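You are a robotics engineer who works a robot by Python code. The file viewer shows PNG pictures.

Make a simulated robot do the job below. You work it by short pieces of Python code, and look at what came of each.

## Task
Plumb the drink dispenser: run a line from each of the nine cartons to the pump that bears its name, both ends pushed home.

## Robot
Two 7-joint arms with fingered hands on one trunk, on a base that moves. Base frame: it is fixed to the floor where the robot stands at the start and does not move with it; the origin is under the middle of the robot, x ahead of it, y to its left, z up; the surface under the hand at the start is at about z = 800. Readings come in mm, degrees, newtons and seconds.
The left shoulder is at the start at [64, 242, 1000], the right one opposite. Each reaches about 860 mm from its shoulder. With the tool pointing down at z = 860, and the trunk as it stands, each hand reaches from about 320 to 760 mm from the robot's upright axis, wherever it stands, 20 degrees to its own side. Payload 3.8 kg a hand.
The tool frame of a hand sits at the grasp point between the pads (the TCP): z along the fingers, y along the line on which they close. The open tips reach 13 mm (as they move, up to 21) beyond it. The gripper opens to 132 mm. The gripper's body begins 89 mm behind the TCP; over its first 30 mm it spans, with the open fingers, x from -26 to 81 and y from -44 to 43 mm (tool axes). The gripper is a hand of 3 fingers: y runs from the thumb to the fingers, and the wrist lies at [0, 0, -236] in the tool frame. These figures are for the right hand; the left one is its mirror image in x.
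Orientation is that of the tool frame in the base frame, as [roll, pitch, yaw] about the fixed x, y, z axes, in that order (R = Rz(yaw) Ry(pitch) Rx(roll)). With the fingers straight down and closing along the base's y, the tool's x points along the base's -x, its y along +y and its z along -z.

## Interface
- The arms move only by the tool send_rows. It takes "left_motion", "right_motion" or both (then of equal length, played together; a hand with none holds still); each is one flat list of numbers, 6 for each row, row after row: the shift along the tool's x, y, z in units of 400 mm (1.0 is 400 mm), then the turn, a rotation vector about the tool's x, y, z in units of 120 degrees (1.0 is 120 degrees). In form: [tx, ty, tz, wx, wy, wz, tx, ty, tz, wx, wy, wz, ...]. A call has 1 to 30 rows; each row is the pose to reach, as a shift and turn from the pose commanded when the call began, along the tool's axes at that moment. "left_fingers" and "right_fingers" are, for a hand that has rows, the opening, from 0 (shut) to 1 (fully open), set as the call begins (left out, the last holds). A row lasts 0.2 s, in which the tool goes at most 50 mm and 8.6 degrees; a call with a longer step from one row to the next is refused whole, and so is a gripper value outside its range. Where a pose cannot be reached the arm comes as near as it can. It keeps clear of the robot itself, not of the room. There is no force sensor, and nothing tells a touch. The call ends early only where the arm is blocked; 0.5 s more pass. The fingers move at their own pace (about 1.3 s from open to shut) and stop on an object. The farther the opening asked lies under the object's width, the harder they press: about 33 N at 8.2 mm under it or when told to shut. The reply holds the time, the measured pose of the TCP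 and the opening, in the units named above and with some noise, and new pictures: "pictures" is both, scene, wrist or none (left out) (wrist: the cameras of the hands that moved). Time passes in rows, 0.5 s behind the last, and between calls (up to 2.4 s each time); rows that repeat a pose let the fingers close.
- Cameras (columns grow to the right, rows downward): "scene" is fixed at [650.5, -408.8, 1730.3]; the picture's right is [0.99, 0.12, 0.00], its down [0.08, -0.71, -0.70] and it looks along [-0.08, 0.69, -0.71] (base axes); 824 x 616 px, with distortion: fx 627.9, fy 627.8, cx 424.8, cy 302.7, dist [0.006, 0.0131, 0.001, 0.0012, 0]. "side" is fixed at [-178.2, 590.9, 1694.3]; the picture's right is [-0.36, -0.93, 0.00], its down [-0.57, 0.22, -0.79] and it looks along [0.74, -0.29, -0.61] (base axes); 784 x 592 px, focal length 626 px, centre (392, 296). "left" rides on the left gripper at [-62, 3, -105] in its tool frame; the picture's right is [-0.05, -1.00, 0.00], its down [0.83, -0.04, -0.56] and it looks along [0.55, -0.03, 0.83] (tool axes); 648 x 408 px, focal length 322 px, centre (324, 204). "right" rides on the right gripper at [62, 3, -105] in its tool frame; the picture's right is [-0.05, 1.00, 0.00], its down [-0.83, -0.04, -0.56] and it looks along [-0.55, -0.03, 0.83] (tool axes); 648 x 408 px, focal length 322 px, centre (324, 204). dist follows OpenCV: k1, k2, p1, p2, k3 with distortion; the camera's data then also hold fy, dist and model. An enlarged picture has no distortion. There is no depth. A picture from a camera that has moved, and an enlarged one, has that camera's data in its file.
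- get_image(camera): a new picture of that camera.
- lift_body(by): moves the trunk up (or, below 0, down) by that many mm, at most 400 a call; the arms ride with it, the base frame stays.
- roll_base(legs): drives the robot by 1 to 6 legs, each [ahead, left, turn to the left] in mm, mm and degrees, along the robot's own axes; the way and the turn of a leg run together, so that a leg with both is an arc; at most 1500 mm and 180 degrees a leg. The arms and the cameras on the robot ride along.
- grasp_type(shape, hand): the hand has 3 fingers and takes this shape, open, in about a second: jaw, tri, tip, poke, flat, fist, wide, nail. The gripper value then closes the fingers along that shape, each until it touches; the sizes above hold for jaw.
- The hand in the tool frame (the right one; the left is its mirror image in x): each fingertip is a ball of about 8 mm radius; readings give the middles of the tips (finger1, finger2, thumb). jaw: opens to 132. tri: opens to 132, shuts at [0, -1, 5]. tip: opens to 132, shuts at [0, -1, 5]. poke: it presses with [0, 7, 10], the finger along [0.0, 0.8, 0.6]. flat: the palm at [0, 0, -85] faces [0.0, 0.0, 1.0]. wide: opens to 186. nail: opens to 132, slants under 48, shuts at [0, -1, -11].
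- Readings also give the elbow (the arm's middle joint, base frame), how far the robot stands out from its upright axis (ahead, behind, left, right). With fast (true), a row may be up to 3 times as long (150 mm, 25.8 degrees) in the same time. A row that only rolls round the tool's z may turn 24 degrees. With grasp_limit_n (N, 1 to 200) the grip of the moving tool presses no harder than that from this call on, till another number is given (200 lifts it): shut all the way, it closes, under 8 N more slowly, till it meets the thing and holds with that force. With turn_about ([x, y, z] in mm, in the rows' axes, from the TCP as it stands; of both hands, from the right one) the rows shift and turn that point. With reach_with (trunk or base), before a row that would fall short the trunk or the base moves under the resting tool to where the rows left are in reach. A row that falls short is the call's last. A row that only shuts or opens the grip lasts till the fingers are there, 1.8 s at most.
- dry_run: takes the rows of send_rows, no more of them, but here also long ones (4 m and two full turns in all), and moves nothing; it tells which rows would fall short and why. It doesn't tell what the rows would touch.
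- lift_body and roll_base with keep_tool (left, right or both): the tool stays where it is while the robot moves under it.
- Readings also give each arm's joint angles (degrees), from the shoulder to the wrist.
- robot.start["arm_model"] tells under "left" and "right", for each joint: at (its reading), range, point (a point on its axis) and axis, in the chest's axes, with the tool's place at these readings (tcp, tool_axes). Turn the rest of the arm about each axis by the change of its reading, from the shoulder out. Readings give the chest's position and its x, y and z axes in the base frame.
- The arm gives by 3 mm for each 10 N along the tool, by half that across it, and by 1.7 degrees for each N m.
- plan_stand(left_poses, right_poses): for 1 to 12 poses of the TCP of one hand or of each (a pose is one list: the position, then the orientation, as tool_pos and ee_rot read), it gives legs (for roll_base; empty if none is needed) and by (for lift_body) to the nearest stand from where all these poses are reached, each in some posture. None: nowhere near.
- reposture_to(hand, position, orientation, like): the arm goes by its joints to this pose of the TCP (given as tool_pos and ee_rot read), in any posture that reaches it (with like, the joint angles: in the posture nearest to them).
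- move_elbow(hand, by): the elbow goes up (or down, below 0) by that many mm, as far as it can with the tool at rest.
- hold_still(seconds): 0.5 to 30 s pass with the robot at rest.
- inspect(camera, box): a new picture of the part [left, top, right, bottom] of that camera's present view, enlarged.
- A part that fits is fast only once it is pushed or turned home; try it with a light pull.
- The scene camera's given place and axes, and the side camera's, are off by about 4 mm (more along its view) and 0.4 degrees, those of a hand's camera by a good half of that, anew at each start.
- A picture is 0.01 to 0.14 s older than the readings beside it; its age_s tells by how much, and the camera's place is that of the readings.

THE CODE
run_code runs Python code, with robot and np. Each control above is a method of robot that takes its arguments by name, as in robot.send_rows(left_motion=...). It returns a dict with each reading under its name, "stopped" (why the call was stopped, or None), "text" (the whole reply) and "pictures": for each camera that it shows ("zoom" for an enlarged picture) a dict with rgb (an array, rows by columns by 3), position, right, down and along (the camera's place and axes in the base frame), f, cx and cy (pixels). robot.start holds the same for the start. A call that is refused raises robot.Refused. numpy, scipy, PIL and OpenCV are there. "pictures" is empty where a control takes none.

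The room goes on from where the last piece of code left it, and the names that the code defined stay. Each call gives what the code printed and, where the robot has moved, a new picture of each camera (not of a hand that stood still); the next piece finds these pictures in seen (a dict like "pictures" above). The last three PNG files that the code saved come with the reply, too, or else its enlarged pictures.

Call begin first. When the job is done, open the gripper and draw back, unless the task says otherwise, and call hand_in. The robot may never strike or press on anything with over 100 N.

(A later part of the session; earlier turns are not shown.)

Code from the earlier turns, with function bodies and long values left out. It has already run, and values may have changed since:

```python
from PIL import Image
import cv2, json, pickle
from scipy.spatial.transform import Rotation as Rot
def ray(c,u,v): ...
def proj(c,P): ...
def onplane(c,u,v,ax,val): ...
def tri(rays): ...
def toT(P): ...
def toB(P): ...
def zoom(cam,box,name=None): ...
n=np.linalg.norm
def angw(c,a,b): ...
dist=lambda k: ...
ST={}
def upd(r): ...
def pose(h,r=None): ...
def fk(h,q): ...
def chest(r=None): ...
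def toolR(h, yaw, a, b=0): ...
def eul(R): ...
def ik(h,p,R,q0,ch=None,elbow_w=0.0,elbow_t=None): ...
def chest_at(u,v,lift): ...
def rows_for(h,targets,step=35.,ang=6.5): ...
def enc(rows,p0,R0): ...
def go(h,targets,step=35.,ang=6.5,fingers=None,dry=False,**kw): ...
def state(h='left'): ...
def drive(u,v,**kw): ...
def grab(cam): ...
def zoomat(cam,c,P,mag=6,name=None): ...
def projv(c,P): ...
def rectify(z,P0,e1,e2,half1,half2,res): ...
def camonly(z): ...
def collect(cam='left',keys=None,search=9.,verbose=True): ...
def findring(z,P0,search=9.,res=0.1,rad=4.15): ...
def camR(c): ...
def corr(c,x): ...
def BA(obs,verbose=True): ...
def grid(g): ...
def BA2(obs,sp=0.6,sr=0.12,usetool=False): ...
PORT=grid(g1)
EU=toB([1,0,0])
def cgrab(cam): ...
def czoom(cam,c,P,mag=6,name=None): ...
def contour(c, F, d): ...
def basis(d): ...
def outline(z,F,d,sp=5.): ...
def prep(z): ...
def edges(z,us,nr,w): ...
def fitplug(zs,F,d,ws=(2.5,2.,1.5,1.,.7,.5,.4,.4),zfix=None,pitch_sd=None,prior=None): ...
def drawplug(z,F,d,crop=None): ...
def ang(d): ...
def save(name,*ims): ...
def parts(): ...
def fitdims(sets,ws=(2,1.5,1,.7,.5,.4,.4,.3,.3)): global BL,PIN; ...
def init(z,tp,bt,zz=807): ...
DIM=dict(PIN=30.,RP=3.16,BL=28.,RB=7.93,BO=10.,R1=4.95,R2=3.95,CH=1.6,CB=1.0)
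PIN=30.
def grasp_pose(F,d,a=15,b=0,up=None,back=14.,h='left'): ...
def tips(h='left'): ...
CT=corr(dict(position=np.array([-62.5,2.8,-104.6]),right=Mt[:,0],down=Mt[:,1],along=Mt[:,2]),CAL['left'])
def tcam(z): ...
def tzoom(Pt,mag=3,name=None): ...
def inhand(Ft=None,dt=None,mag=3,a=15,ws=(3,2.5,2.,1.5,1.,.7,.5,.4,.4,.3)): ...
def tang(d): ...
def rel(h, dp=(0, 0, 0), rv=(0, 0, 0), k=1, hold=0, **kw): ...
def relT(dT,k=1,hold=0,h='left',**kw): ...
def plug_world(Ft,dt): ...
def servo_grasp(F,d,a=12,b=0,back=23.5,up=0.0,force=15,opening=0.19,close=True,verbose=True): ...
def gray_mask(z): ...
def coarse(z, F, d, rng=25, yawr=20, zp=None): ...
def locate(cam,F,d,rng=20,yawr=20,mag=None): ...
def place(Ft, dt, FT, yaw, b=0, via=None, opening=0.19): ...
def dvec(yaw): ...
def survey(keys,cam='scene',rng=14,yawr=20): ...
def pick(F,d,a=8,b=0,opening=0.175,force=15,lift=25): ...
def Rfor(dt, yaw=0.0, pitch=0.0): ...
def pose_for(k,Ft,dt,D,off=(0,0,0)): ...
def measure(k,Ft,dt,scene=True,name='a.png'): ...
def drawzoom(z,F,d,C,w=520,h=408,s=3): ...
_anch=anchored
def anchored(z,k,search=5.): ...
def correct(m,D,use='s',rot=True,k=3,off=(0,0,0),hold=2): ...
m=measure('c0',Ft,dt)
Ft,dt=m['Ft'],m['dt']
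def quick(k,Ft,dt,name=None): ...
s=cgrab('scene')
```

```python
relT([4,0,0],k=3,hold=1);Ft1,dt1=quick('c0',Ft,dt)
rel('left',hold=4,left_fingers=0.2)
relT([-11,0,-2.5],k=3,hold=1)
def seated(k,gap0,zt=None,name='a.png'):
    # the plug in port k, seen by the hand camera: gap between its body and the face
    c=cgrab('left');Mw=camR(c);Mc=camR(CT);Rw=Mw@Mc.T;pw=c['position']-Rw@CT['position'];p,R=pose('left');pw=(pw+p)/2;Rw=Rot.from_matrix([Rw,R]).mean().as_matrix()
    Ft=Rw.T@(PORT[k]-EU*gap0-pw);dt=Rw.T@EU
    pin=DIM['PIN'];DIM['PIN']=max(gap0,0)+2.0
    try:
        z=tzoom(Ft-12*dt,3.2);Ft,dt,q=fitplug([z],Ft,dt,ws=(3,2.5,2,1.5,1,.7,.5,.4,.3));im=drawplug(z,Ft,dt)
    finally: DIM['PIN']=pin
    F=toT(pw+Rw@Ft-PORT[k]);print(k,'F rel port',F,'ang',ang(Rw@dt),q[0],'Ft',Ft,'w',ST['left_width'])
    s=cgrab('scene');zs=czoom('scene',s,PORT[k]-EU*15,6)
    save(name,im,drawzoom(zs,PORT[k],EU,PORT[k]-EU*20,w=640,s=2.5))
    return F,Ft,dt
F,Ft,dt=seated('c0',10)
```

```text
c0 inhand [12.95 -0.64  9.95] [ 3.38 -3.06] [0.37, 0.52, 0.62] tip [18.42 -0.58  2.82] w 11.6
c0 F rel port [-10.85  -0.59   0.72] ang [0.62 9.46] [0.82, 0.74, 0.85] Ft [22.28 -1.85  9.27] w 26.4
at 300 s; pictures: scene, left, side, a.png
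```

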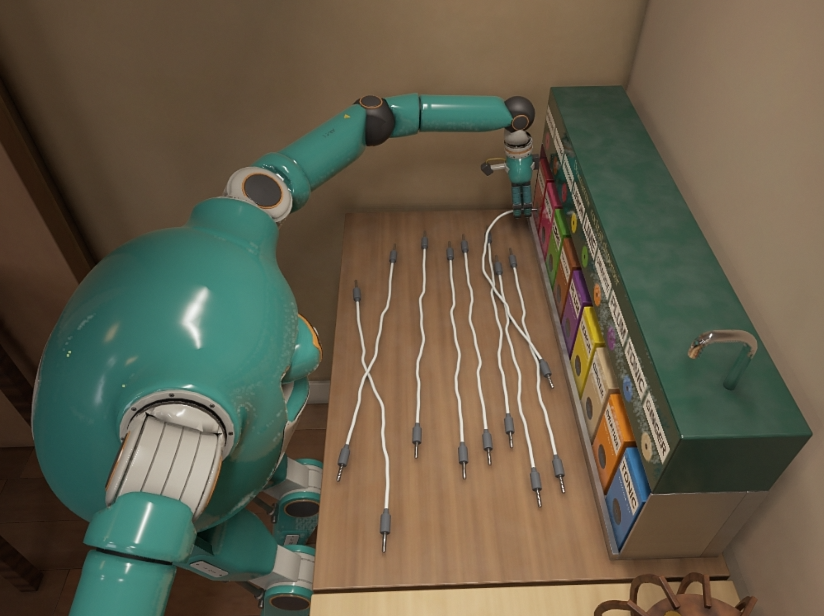

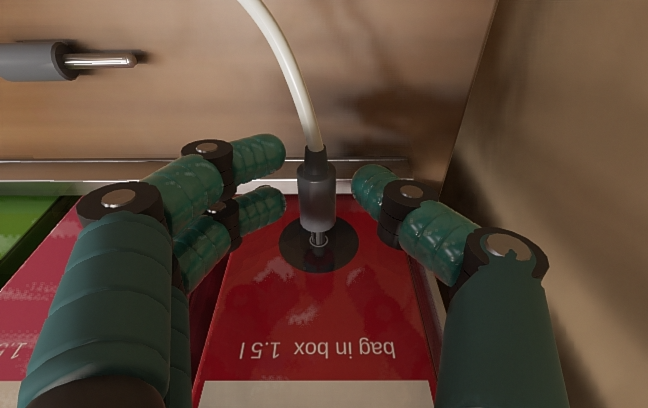

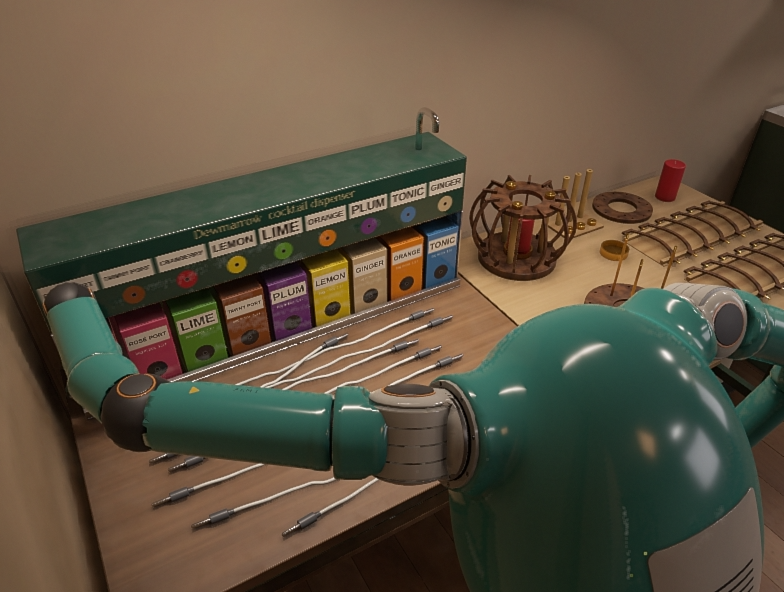

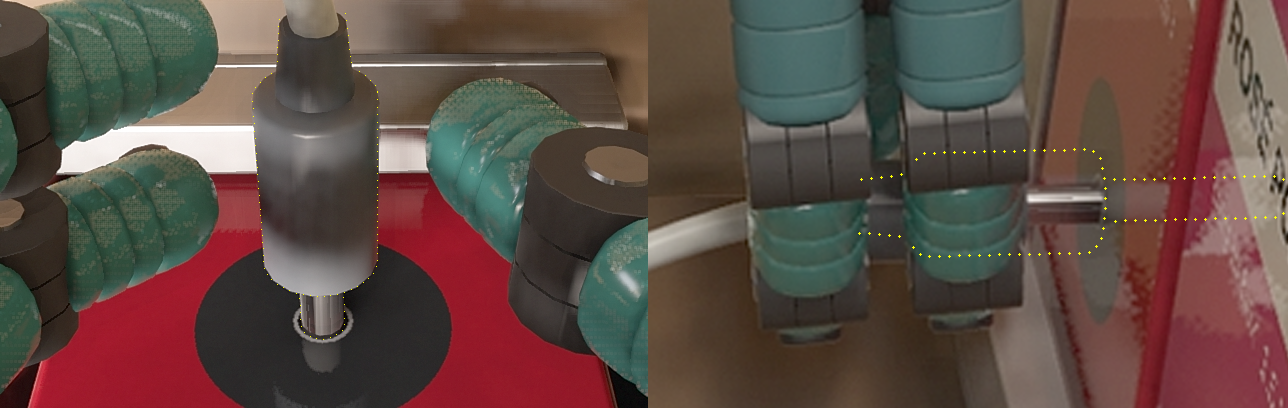

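```python
p,R=pose('left');print(toT(p-PORT['c0']),Ft)
relT([-1.0,1.3,-3.6],k=2,hold=1)
rel('left',hold=5,left_fingers=0.0,grasp_limit_n=20);p,R=pose('left');print(toT(p-PORT['c0']),ST['left_width'],ST['left_fingertips'])
for stp in(5,4,3):
    relT([stp,0,0.2],k=3,hold=2);p,R=pose('left');print(toT(p-PORT['c0']),ST['left_ee_rot'],ST['left_width'])
z=tzoom(np.array([15,0,7.]),3.2);s=cgrab('scene');zs=czoom('scene',s,PORT['c0']-EU*15,6)
save('a.png',np.clip(255*(z['rgb']/255.)**0.75,0,255).astype(np.uint8),drawzoom(zs,PORT['c0'],EU,PORT['c0']-EU*20,w=640,s=2.5))
```

```text
[-33.51  -1.46   6.79] [22.28 -1.85  9.27]
[-34.66   1.64   3.89] 11.7 [[-12.0, 11.7, 3.7], [11.6, 14.8, 5.5], [0.6, -10.7, 2.2]]
[-32.39   1.3    3.99] [-179.8, -8.1, 5.0] 11.7
[-30.45  -0.61   2.49] [-179.8, -8.0, 5.0] 11.7
[-29.88   2.54   3.39] [-179.6, -7.8, 4.9] 11.7
at 308 s; pictures: scene, left, side, a.png
```

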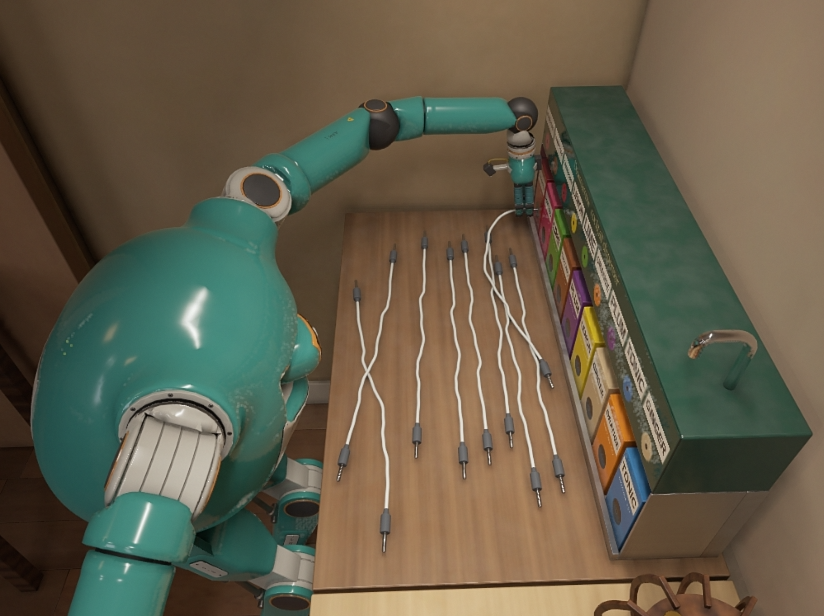

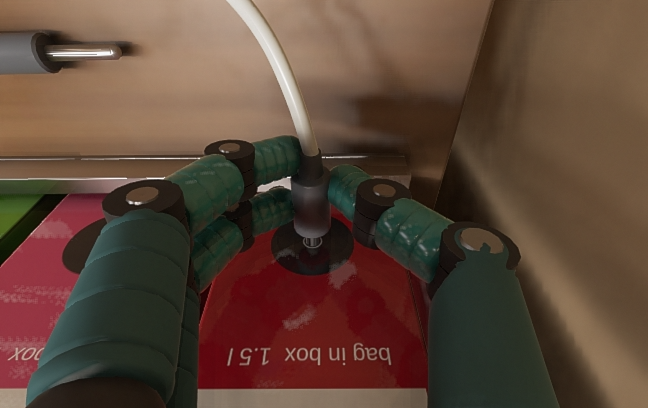

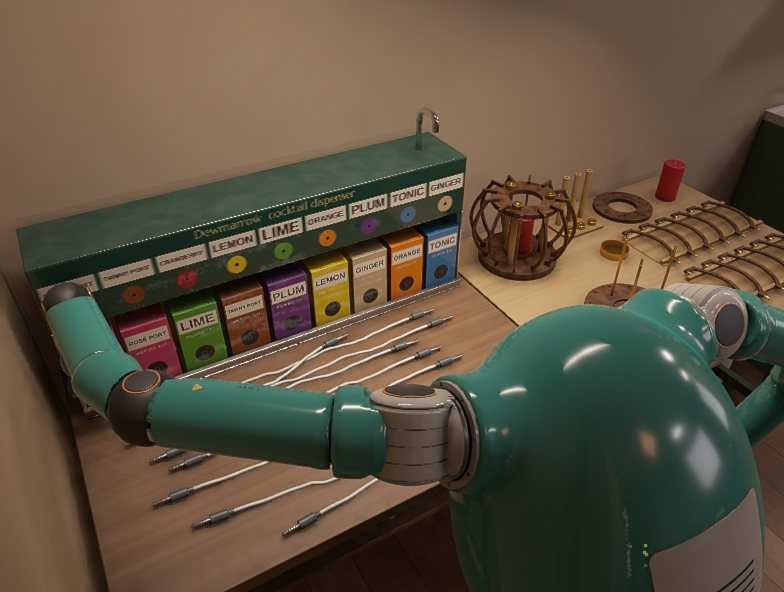

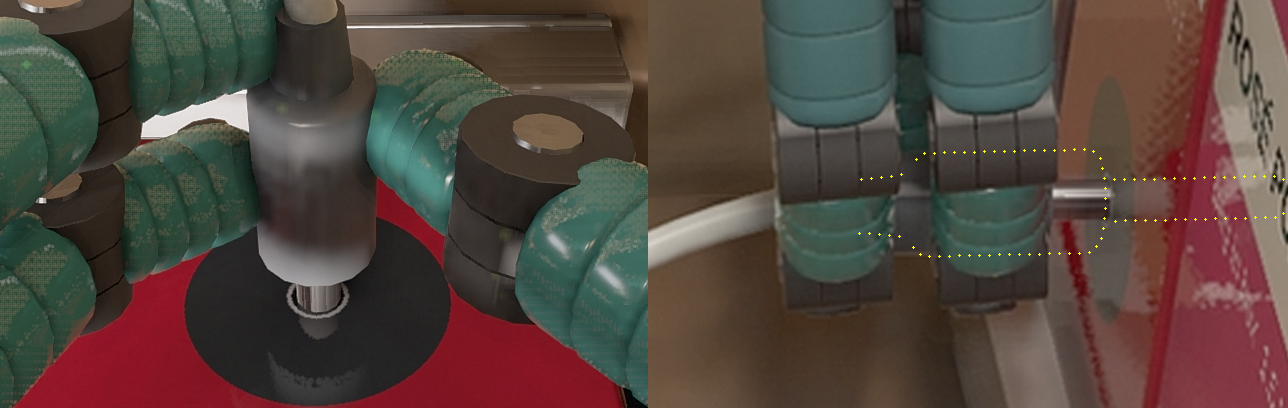

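```python
s=cgrab('scene');z1=czoom('scene',s,PORT['c0']+toB([-30,0,110]),6)
relT([-6,0,0],k=3,hold=2);p,R=pose('left');print(toT(p-PORT['c0']),ST['left_ee_rot'],ST['left_width'])
s=cgrab('scene');z2=czoom('scene',s,PORT['c0']+toB([-30,0,110]),6)
save('b.png',z1['rgb'],z2['rgb'])
def show(k,name='a.png'):
    z=tzoom(np.array([15,0,7.]),3.2);s=cgrab('scene');zs=czoom('scene',s,PORT[k]-EU*15,6)
    save(name,np.clip(255*(z['rgb']/255.)**0.75,0,255).astype(np.uint8),drawzoom(zs,PORT[k],EU,PORT[k]-EU*20,w=640,s=2.5))
show('c0')
```

```text
[-28.86   0.57   3.69] [-179.8, -8.3, 5.1] 11.7
at 312 s; pictures: scene, side, b.png, a.png
```

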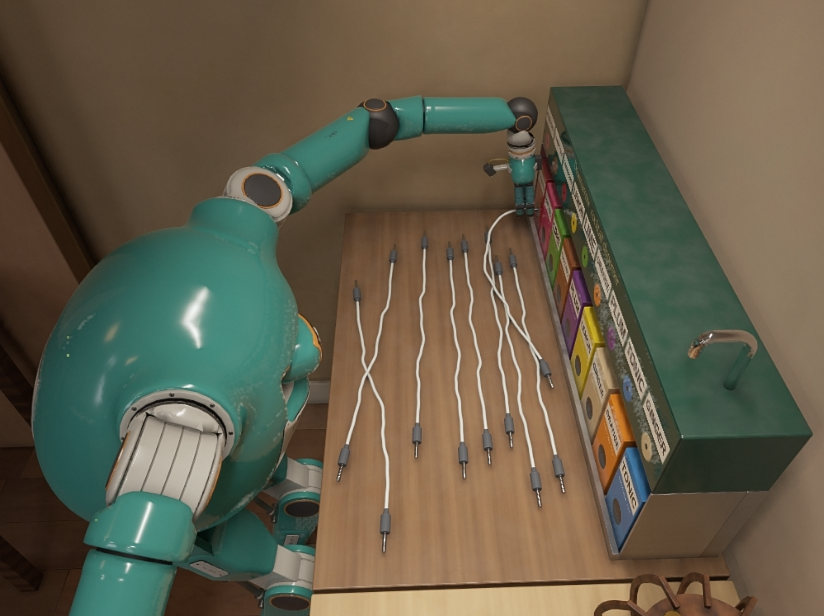

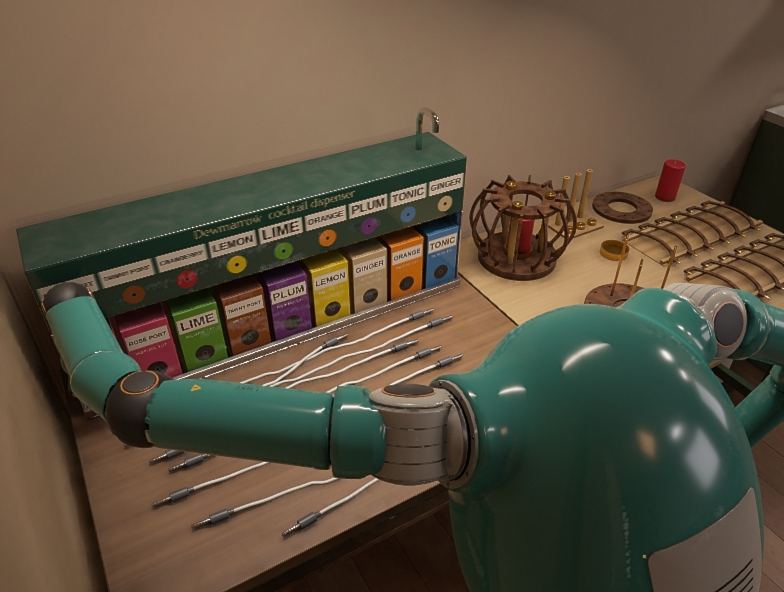

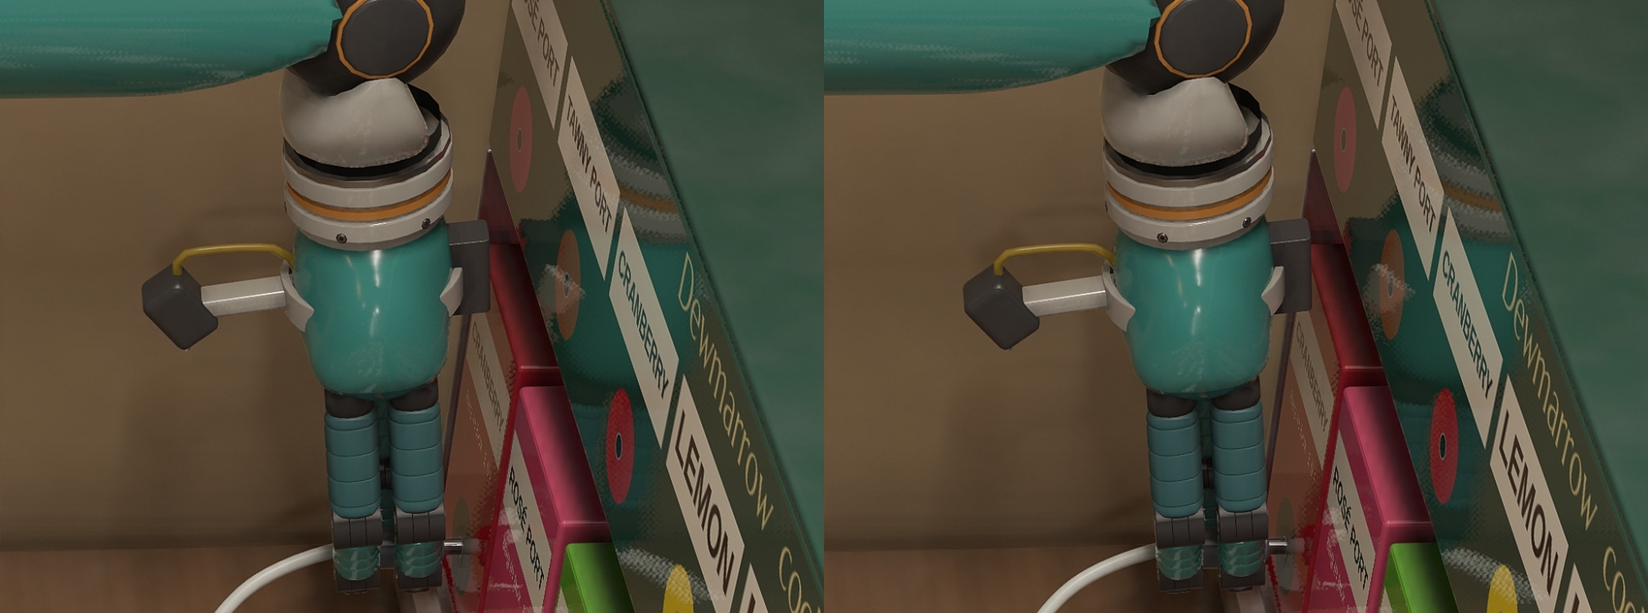

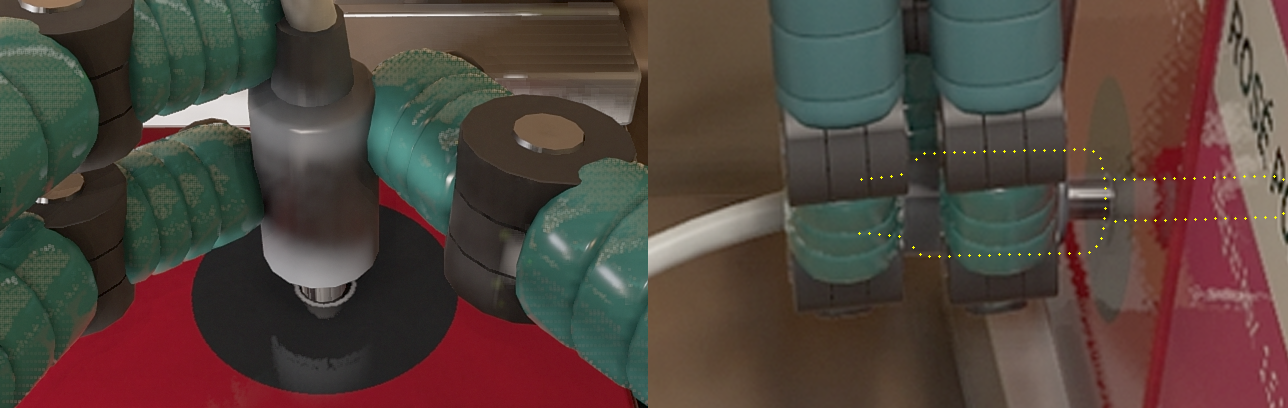

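```python
for pt_ in[(489,310),(489,225),(452,180)]:
    for vv in(645,660): print(pt_,toT(onplane_v(z1,*pt_,vv)) if False else '',end='')
def onT(z,u,v,ax,val):
    o,d=ray(z,u,v);o,d=toT(o),toT(d);return o+d*(val-o[ax])/d[ax]
print([onT(z1,489,310,1,v) for v in(640,650,660)],[onT(z1,489,225,1,v) for v in(660,680)],onT(z1,452,160,1,660))
print('carton top',onT(z1,522,388,0,877.3),onT(z1,567,545,0,877.3),'head bottom',onT(z1,489,152,0,877.3))
def ringpos(k):
    # where the hole is in the tool frame, by the hand camera (on the face plane from the readings)
    c=cgrab('left');Mw=camR(c);Mc=camR(CT);Rw=Mw@Mc.T;pw=c['position']-Rw@CT['position'];p,R=pose('left');pw=(pw+p)/2;Rw=Rot.from_matrix([Rw,R]).mean().as_matrix()
    z=tzoom(Rw.T@(PORT[k]-pw),4);w=dict(z);w['position']=pw+Rw@CT['position'];w['right'],w['down'],w['along']=(Rw@Mc).T
    P,mx,fr,vis=findring(w,PORT[k],search=5);return toT(pw-P),round(mx,2),round(fr,2)
print(ringpos('c0'))
rel('left',hold=4,left_fingers=0.2);print(ringpos('c0'),toT(pose('left')[0]-PORT['c0']))
show('c0')
```

```text
(489, 310) (489, 310) (489, 225) (489, 225) (452, 180) (452, 180) [array([870.77, 640.  , 974.46]), array([873.31, 650.  , 967.8 ]), array([875.85, 660.  , 961.14])] [array([871.13, 660.  , 997.15]), array([876.12, 680.  , 984.45])] [ 854.4   660.   1024.11]
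carton top [877.3  602.32 966.67] [877.3  512.43 965.14] head bottom [ 877.3   700.93 1002.08]
(array([-28.65,   1.03,   1.95]), 0.15, 0.42)
(array([-29.08,   0.28,   2.1 ]), 0.18, 0.5) [-28.75  -0.06   3.59]
at 316 s; pictures: scene, left, side, a.png
```

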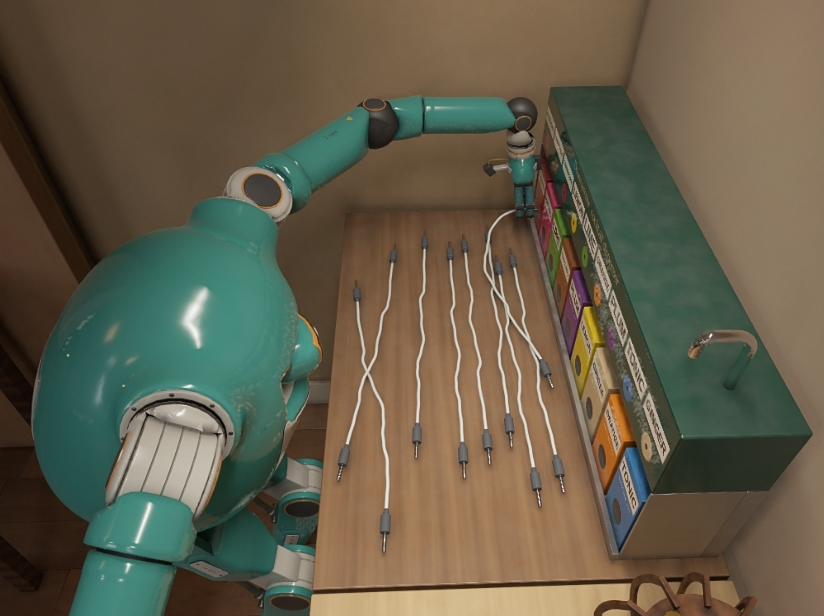

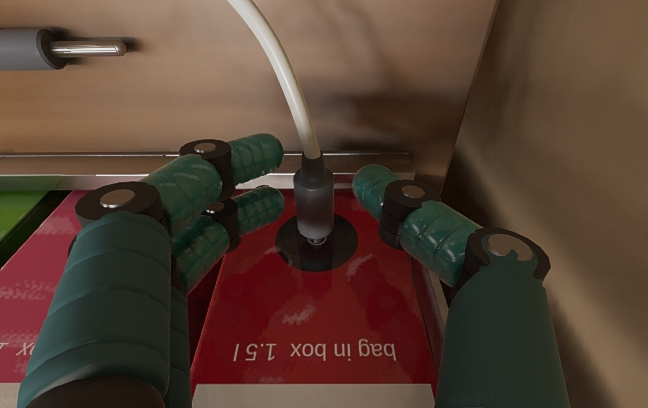

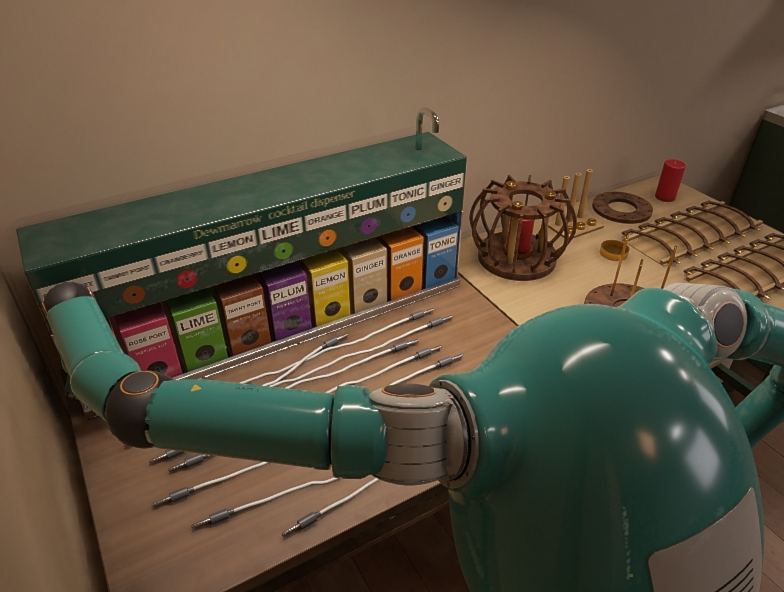

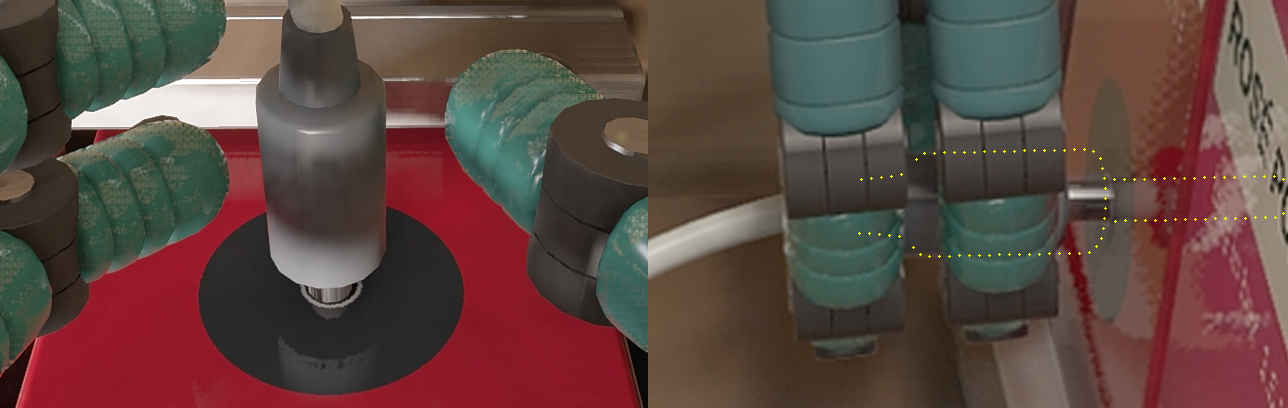

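```python
def handT():
    c=cgrab('left');Mw=camR(c);Mc=camR(CT);Rw=Mw@Mc.T;pw=c['position']-Rw@CT['position'];p,R=pose('left');return (pw+p)/2,Rot.from_matrix([Rw,R]).mean().as_matrix()
def fine(P,R,it=2):
    for i in range(it):
        p,Rc=handT();rv=np.degrees(Rot.from_matrix(Rc.T@R).as_rotvec())
        if i and n(P-p)<0.8 and n(rv)<0.6: break
        rel('left',Rc.T@(P-p),rv,k=int(max(1,np.ceil(n(P-p)/8),np.ceil(n(rv)/4))),hold=1)
R2=toolR('left',0,13);mid=R2@np.array([0,0,4.3])
fine(PORT['c0']+toB([-5.7-23.8,1.0,-0.3])-mid,R2);print(ringpos('c0'))
rel('left',hold=6,left_fingers=0.0,grasp_limit_n=8);print(ringpos('c0'),ST['left_width'],ST['left_fingertips'])
class Track:
    def __init__(s,k):
        s.k=k;s.c=cgrab('scene');s.ref=s.img()
    def img(s):
        z=czoom('scene',s.c,PORT[s.k]-EU*15,6);s.z=z
        return rectify(z,PORT[s.k],EU,np.cross(z['along'],EU)/n(np.cross(z['along'],EU)),70,45,0.1).astype(np.float32)
    def shift(s,im,box):
        x0,x1,y0,y1=[int(v) for v in(700+box[0]*10,700+box[1]*10,450+box[2]*10,450+box[3]*10)];T=s.ref[y0:y1,x0:x1]
        r=cv2.matchTemplate(im[y0-40:y1+40,x0-60:x1+160],T,cv2.TM_CCOEFF_NORMED);j,i=np.unravel_index(r.argmax(),r.shape);return round((i-60)/10,1),round((j-40)/10,1)
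    def __call__(s):
        im=s.img();s.last=im;return s.shift(im,(-58,-22,-25,5))
T=Track('c0');cum=0
for stp in(1.5,1.5,1.5,1.5):
    relT([stp,0,0],k=1,hold=2);cum+=stp;a=T();upd(robot.hold_still(seconds=1.5));print(cum,a,T(),ringpos('c0'),ST['left_width'])
show('c0');save('b.png',T.ref.astype(np.uint8)[::2,::2],T.last.astype(np.uint8)[::2,::2])
```

```text
(array([-31.66,   2.24,   1.83]), 0.14, 0.38)
(array([-31.58,   2.21,   1.6 ]), 0.15, 0.4) 9.8 [[-11.6, 12.4, 5.3], [12.2, 17.5, 5.1], [-0.1, -10.6, 4.2]]
1.5 (np.float64(0.5), np.float64(0.2)) (np.float64(0.6), np.float64(0.0)) (array([-30.16,   2.4 ,   0.74]), 0.17, 0.4) 9.8
3.0 (np.float64(1.0), np.float64(0.1)) (np.float64(1.0), np.float64(0.1)) (array([-29.81,   2.52,   0.53]), 0.17, 0.4) 9.8
4.5 (np.float64(1.1), np.float64(0.2)) (np.float64(1.1), np.float64(0.2)) (array([-31.16,   2.72,   1.45]), 0.19, 0.42) 9.8
6.0 (np.float64(2.2), np.float64(-0.3)) (np.float64(2.3), np.float64(-0.3)) (array([-29.27,   2.99,   1.  ]), 0.14, 0.38) 9.8
at 348 s; pictures: scene, left, side, a.png, b.png
```

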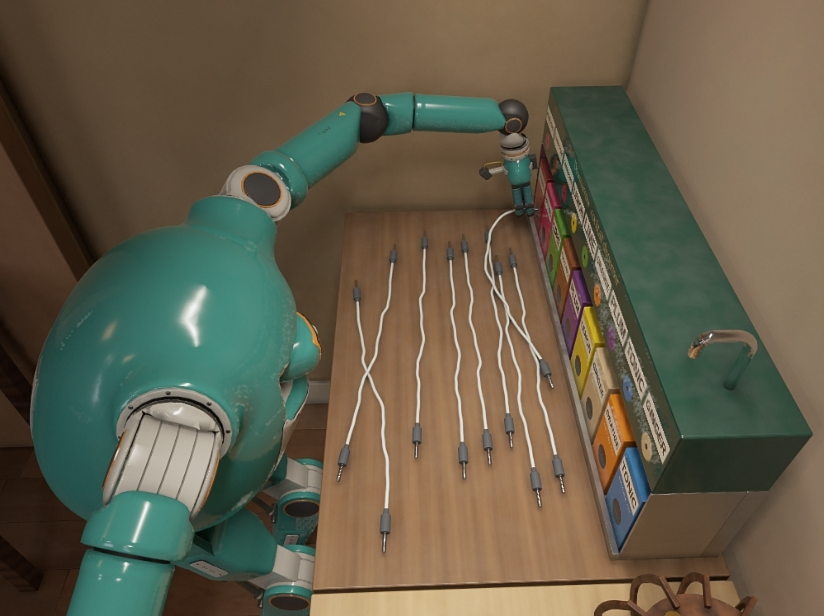

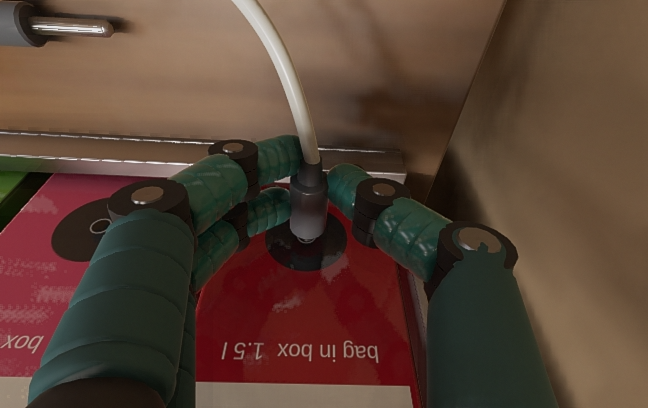

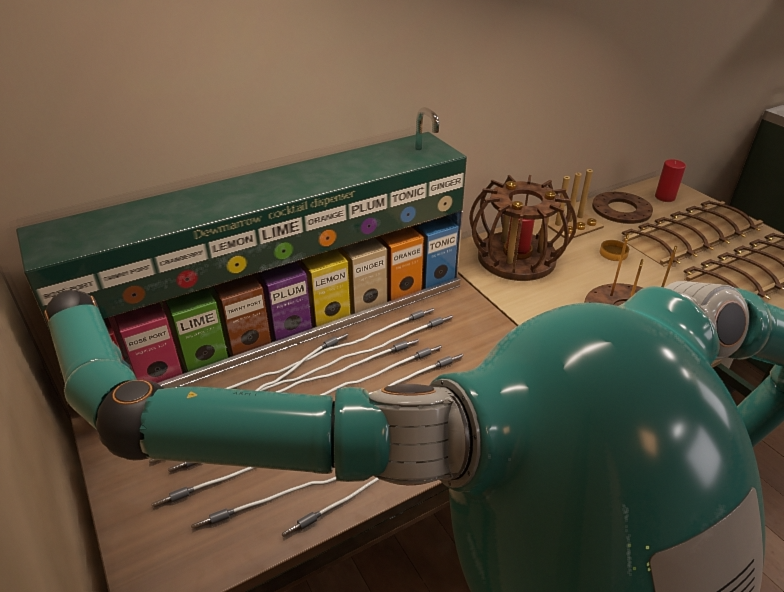

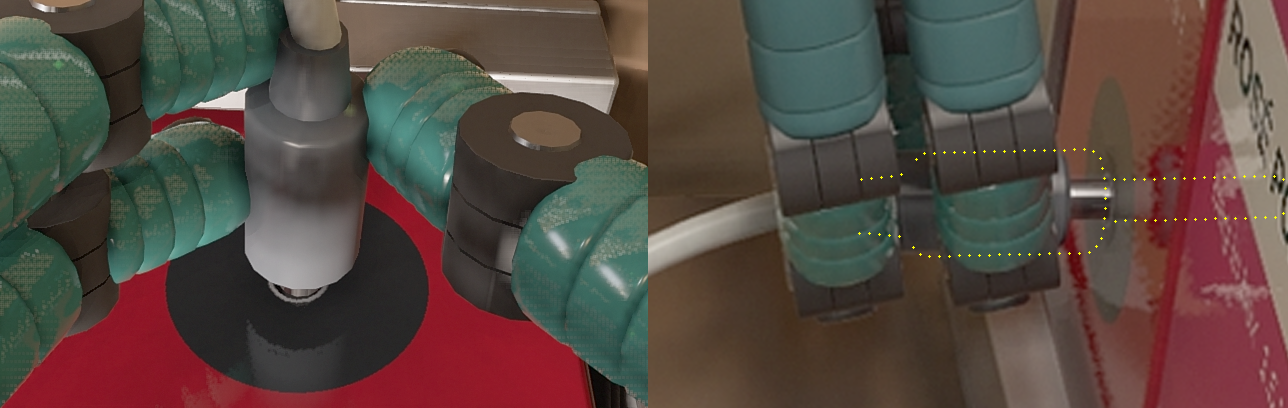

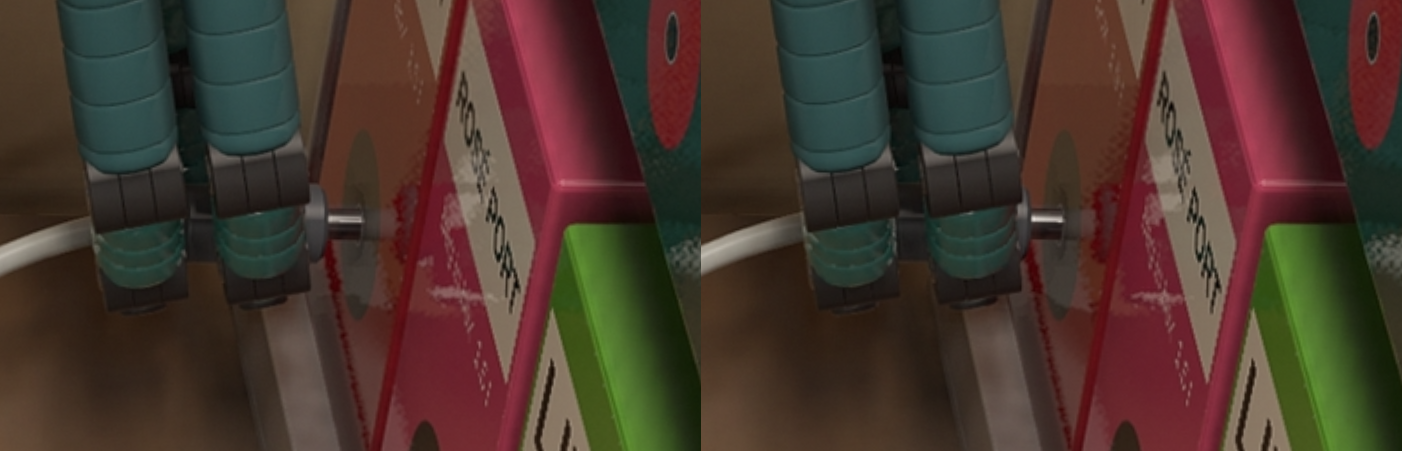

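```python
def gapimg(T): return T.last.astype(np.uint8)[250:650,200:900]
ims=[gapimg(T)]
for stp in(-3.5,-1.5,-1.5,-1.5,-1.5):
    relT([stp,0,0],k=1,hold=2);cum+=stp;print(cum,T(),'plug',T.shift(T.last,(-10,-4.5,-9,9)),ringpos('c0'),ST['left_width']);ims.append(gapimg(T))
Image.fromarray(np.vstack([np.hstack(ims[:3]),np.hstack(ims[3:])])).save('a.png')
```

```text
2.5 (np.float64(1.5), np.float64(0.4)) plug (np.float64(0.8), np.float64(0.3)) (array([-30.28,   2.26,   1.2 ]), 0.14, 0.35) 9.8
1.0 (np.float64(0.8), np.float64(0.5)) plug (np.float64(0.7), np.float64(0.3)) (array([-31.13,   2.  ,   1.43]), 0.14, 0.35) 9.7
-0.5 (np.float64(0.5), np.float64(0.6)) plug (np.float64(0.6), np.float64(0.4)) (array([-31.45,   1.73,   1.52]), 0.13, 0.33) 9.7
-2.0 (np.float64(-0.1), np.float64(0.7)) plug (np.float64(0.2), np.float64(0.3)) (array([-31.85,   1.69,   1.55]), 0.11, 0.33) 9.6
-3.5 (np.float64(-1.8), np.float64(0.6)) plug (np.float64(-1.7), np.float64(0.3)) (array([-33.96,   1.88,   1.35]), 0.08, 0.27) 9.5
at 364 s; pictures: scene, left, side
```

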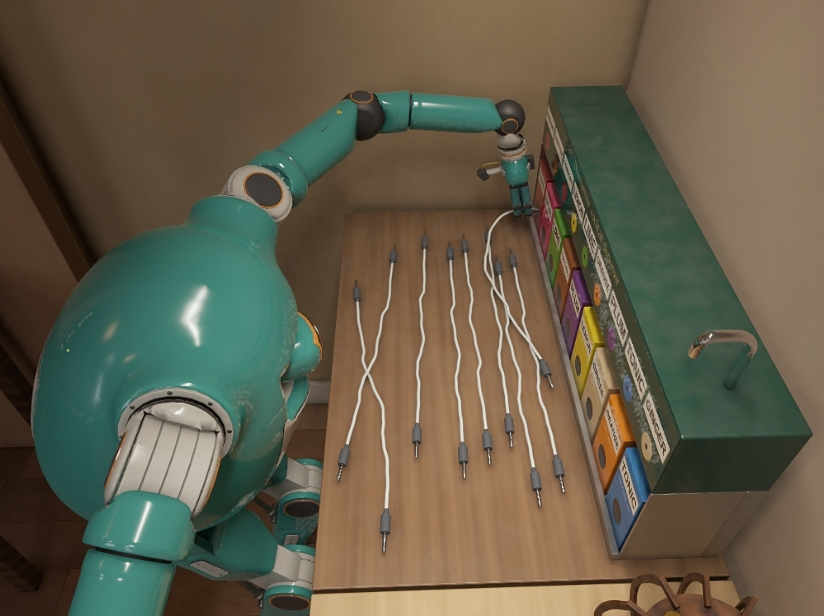

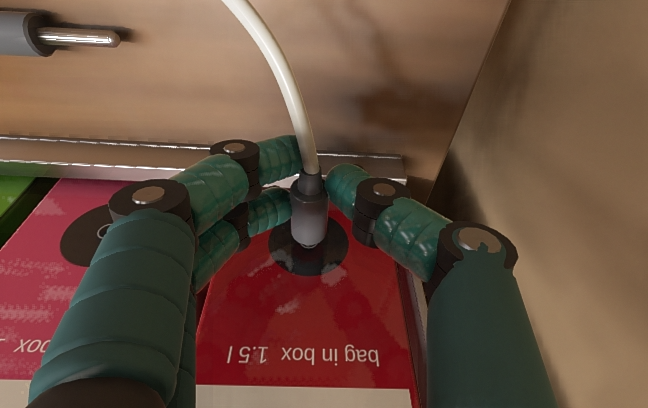

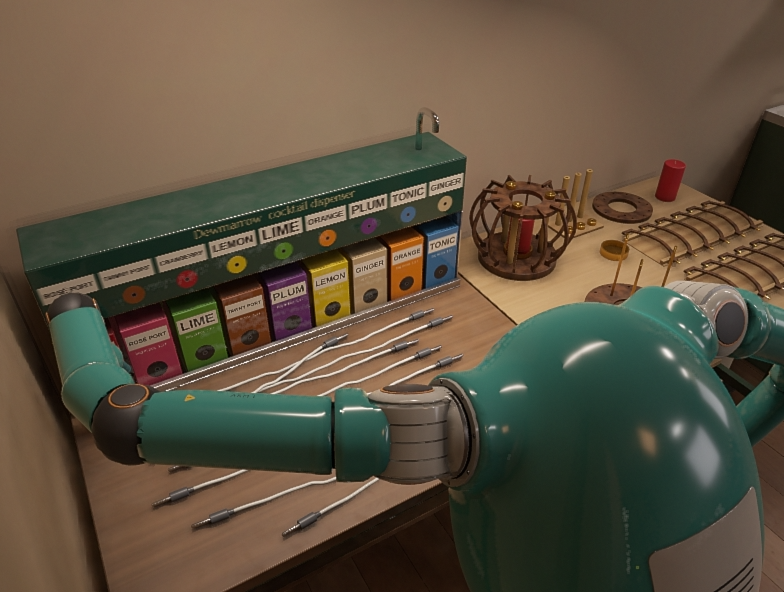

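View /workdir/runs/start0/a.png

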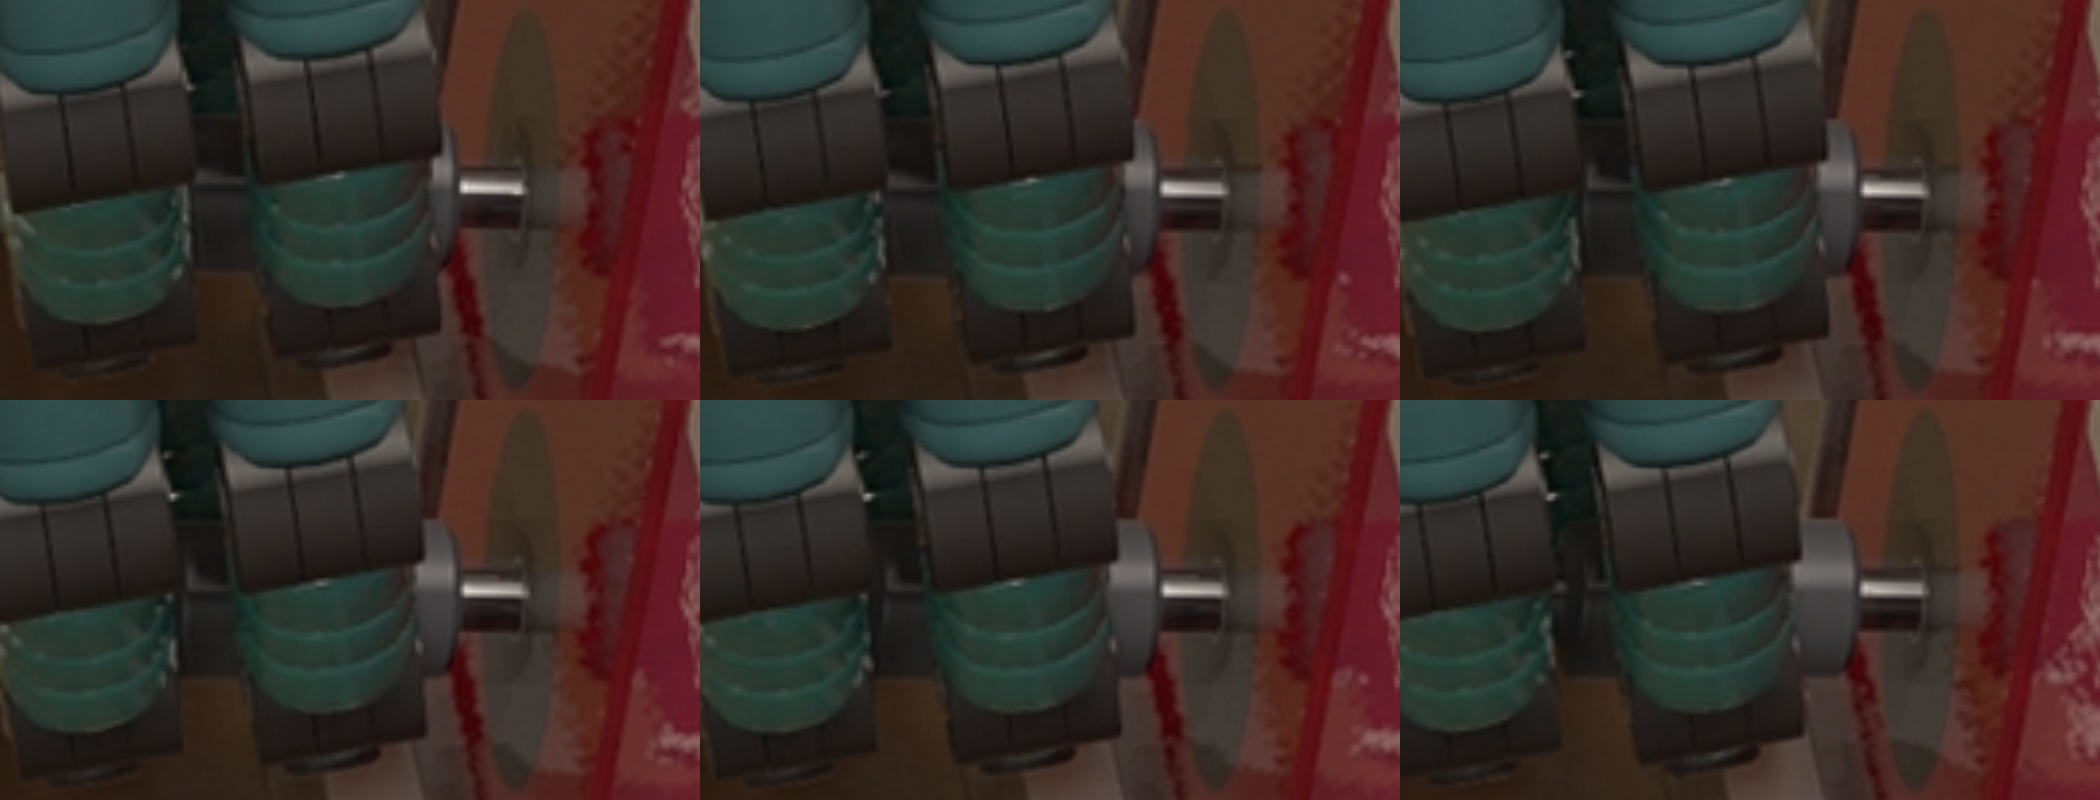

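```python
rel('left',hold=3,left_fingers=0.17)
fine(PORT['c0']+toB([-7-21.5,0.8,0.3])-mid,R2);print(ringpos('c0'))
rel('left',hold=6,left_fingers=0.0,grasp_limit_n=25);print(ringpos('c0'),ST['left_width'],ST['left_fingertips'])
T=Track('c0');T();ims=[gapimg(T)]
def wiggle(du,amp=1.2,turns=2,per=6):
    p,R=pose('left');rows=[];N=turns*per
    for i in range(1,N+1):
        a=2*np.pi*i/per;s=amp*min(1,i/2,(N-i)/1.5);rows+=list(R.T@toB([du*min(1,i/3),s*np.cos(a),s*np.sin(a)])/400)+[0,0,0]
    return upd(robot.send_rows(left_motion=[float(x) for x in rows+rows[-6:]]))
cum=0
for stp in(4,2.5,1.5):
    wiggle(stp,1.3);cum+=stp;print(cum,T(),ringpos('c0'),ST['left_width']);ims.append(gapimg(T))
relT([-5.5,0,0],k=2,hold=1);print(T());ims.append(gapimg(T))
save('a.png',*[i[50:350,300:650] for i in ims])
```

```text
(array([-27.98,  -0.01,   1.36]), 0.15, 0.38)
(array([-28.14,   0.41,   0.95]), 0.07, 0.25) 11.0 [[-11.3, 9.7, 4.5], [11.7, 14.5, 4.7], [0.1, -12.6, 3.4]]
4 (np.float64(0.9), np.float64(-0.1)) (array([-28.38,   0.76,   1.55]), 0.05, 0.25) 11.1
6.5 (np.float64(3.2), np.float64(-0.2)) (array([-26.32,   0.43,   2.81]), 0.0, 0.0) 11.0
8.0 (np.float64(5.4), np.float64(0.1)) (array([-24.28,   0.61,   2.42]), 0.0, 0.0) 11.1
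(np.float64(4.4), np.float64(0.4))
at 385 s; pictures: scene, left, side, a.png
```

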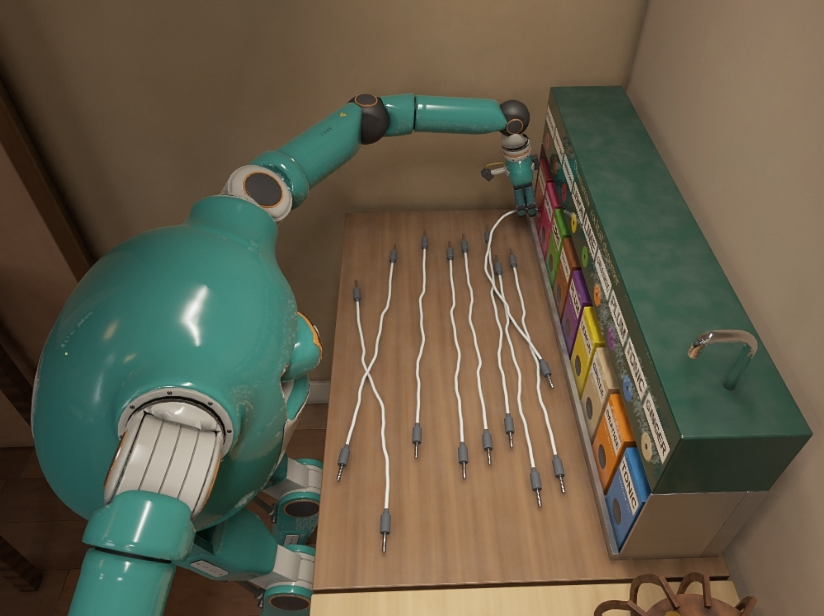

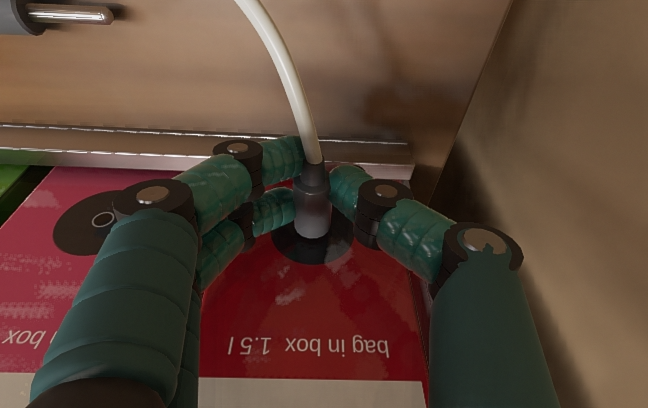

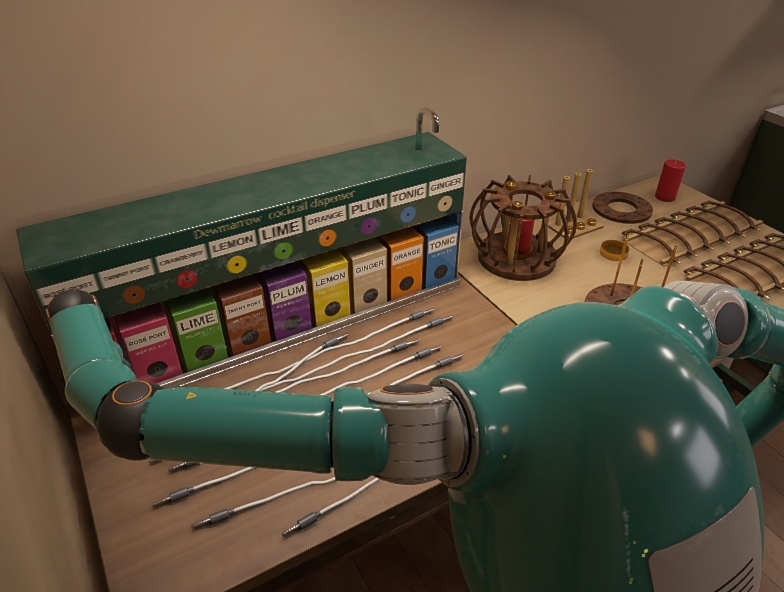

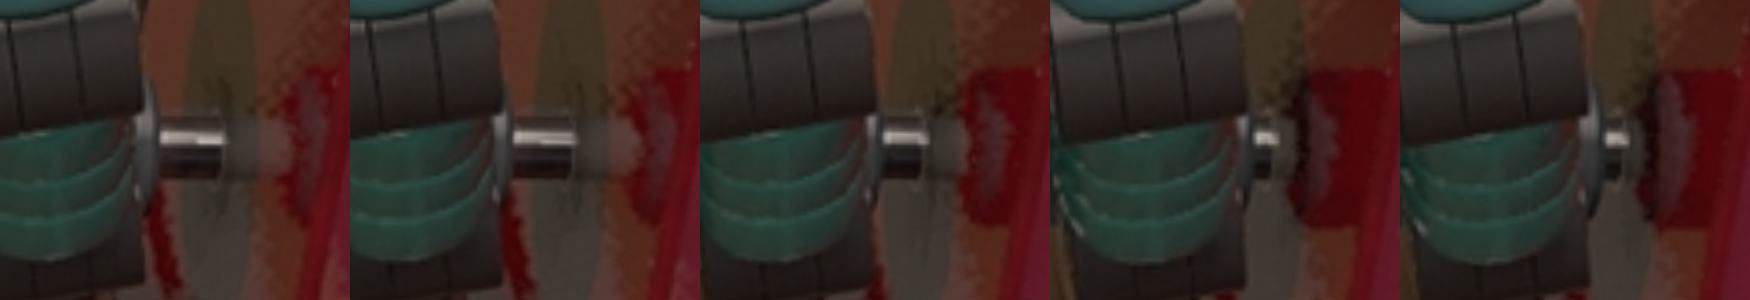

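```python
rel('left',hold=3,left_fingers=0.17)
fine(PORT['c0']+toB([1-3.5-24.3,0.8,0.3])-mid,R2);print(toT(handT()[0]-PORT['c0']))
rel('left',hold=6,left_fingers=0.0,grasp_limit_n=25);print(toT(handT()[0]-PORT['c0']),ST['left_width'],ST['left_fingertips'])
T=Track('c0');T();ims=[gapimg(T)];cum=0
for stp in(5,2,1.5,1.5):
    wiggle(stp,1.3);cum+=stp;a=T();print(cum,a,toT(handT()[0]-PORT['c0']),ST['left_width']);ims.append(gapimg(T))
    if cum-a[0]>5.2: break
relT([-(cum-a[0])-0.5,0,0],k=2,hold=1);print(T());ims.append(gapimg(T))
save('a.png',*[i[50:350,330:630] for i in ims])
```

```text
[-27.9    0.43   5.77]
[-27.86   0.82   5.55] 10.6 [[-12.1, 12.1, 5.0], [12.7, 14.2, 4.2], [-0.1, -10.6, 3.3]]
5 (np.float64(1.1), np.float64(0.1)) [-26.29   0.46   4.92] 10.7
7 (np.float64(2.8), np.float64(0.2)) [-24.44   0.42   4.61] 10.8
8.5 (np.float64(3.9), np.float64(0.0)) [-23.7    0.38   4.55] 10.8
10.0 (np.float64(4.2), np.float64(-0.2)) [-23.41   0.73   4.39] 11.0
(np.float64(3.4), np.float64(-0.1))
at 414 s; pictures: scene, side, a.png
```

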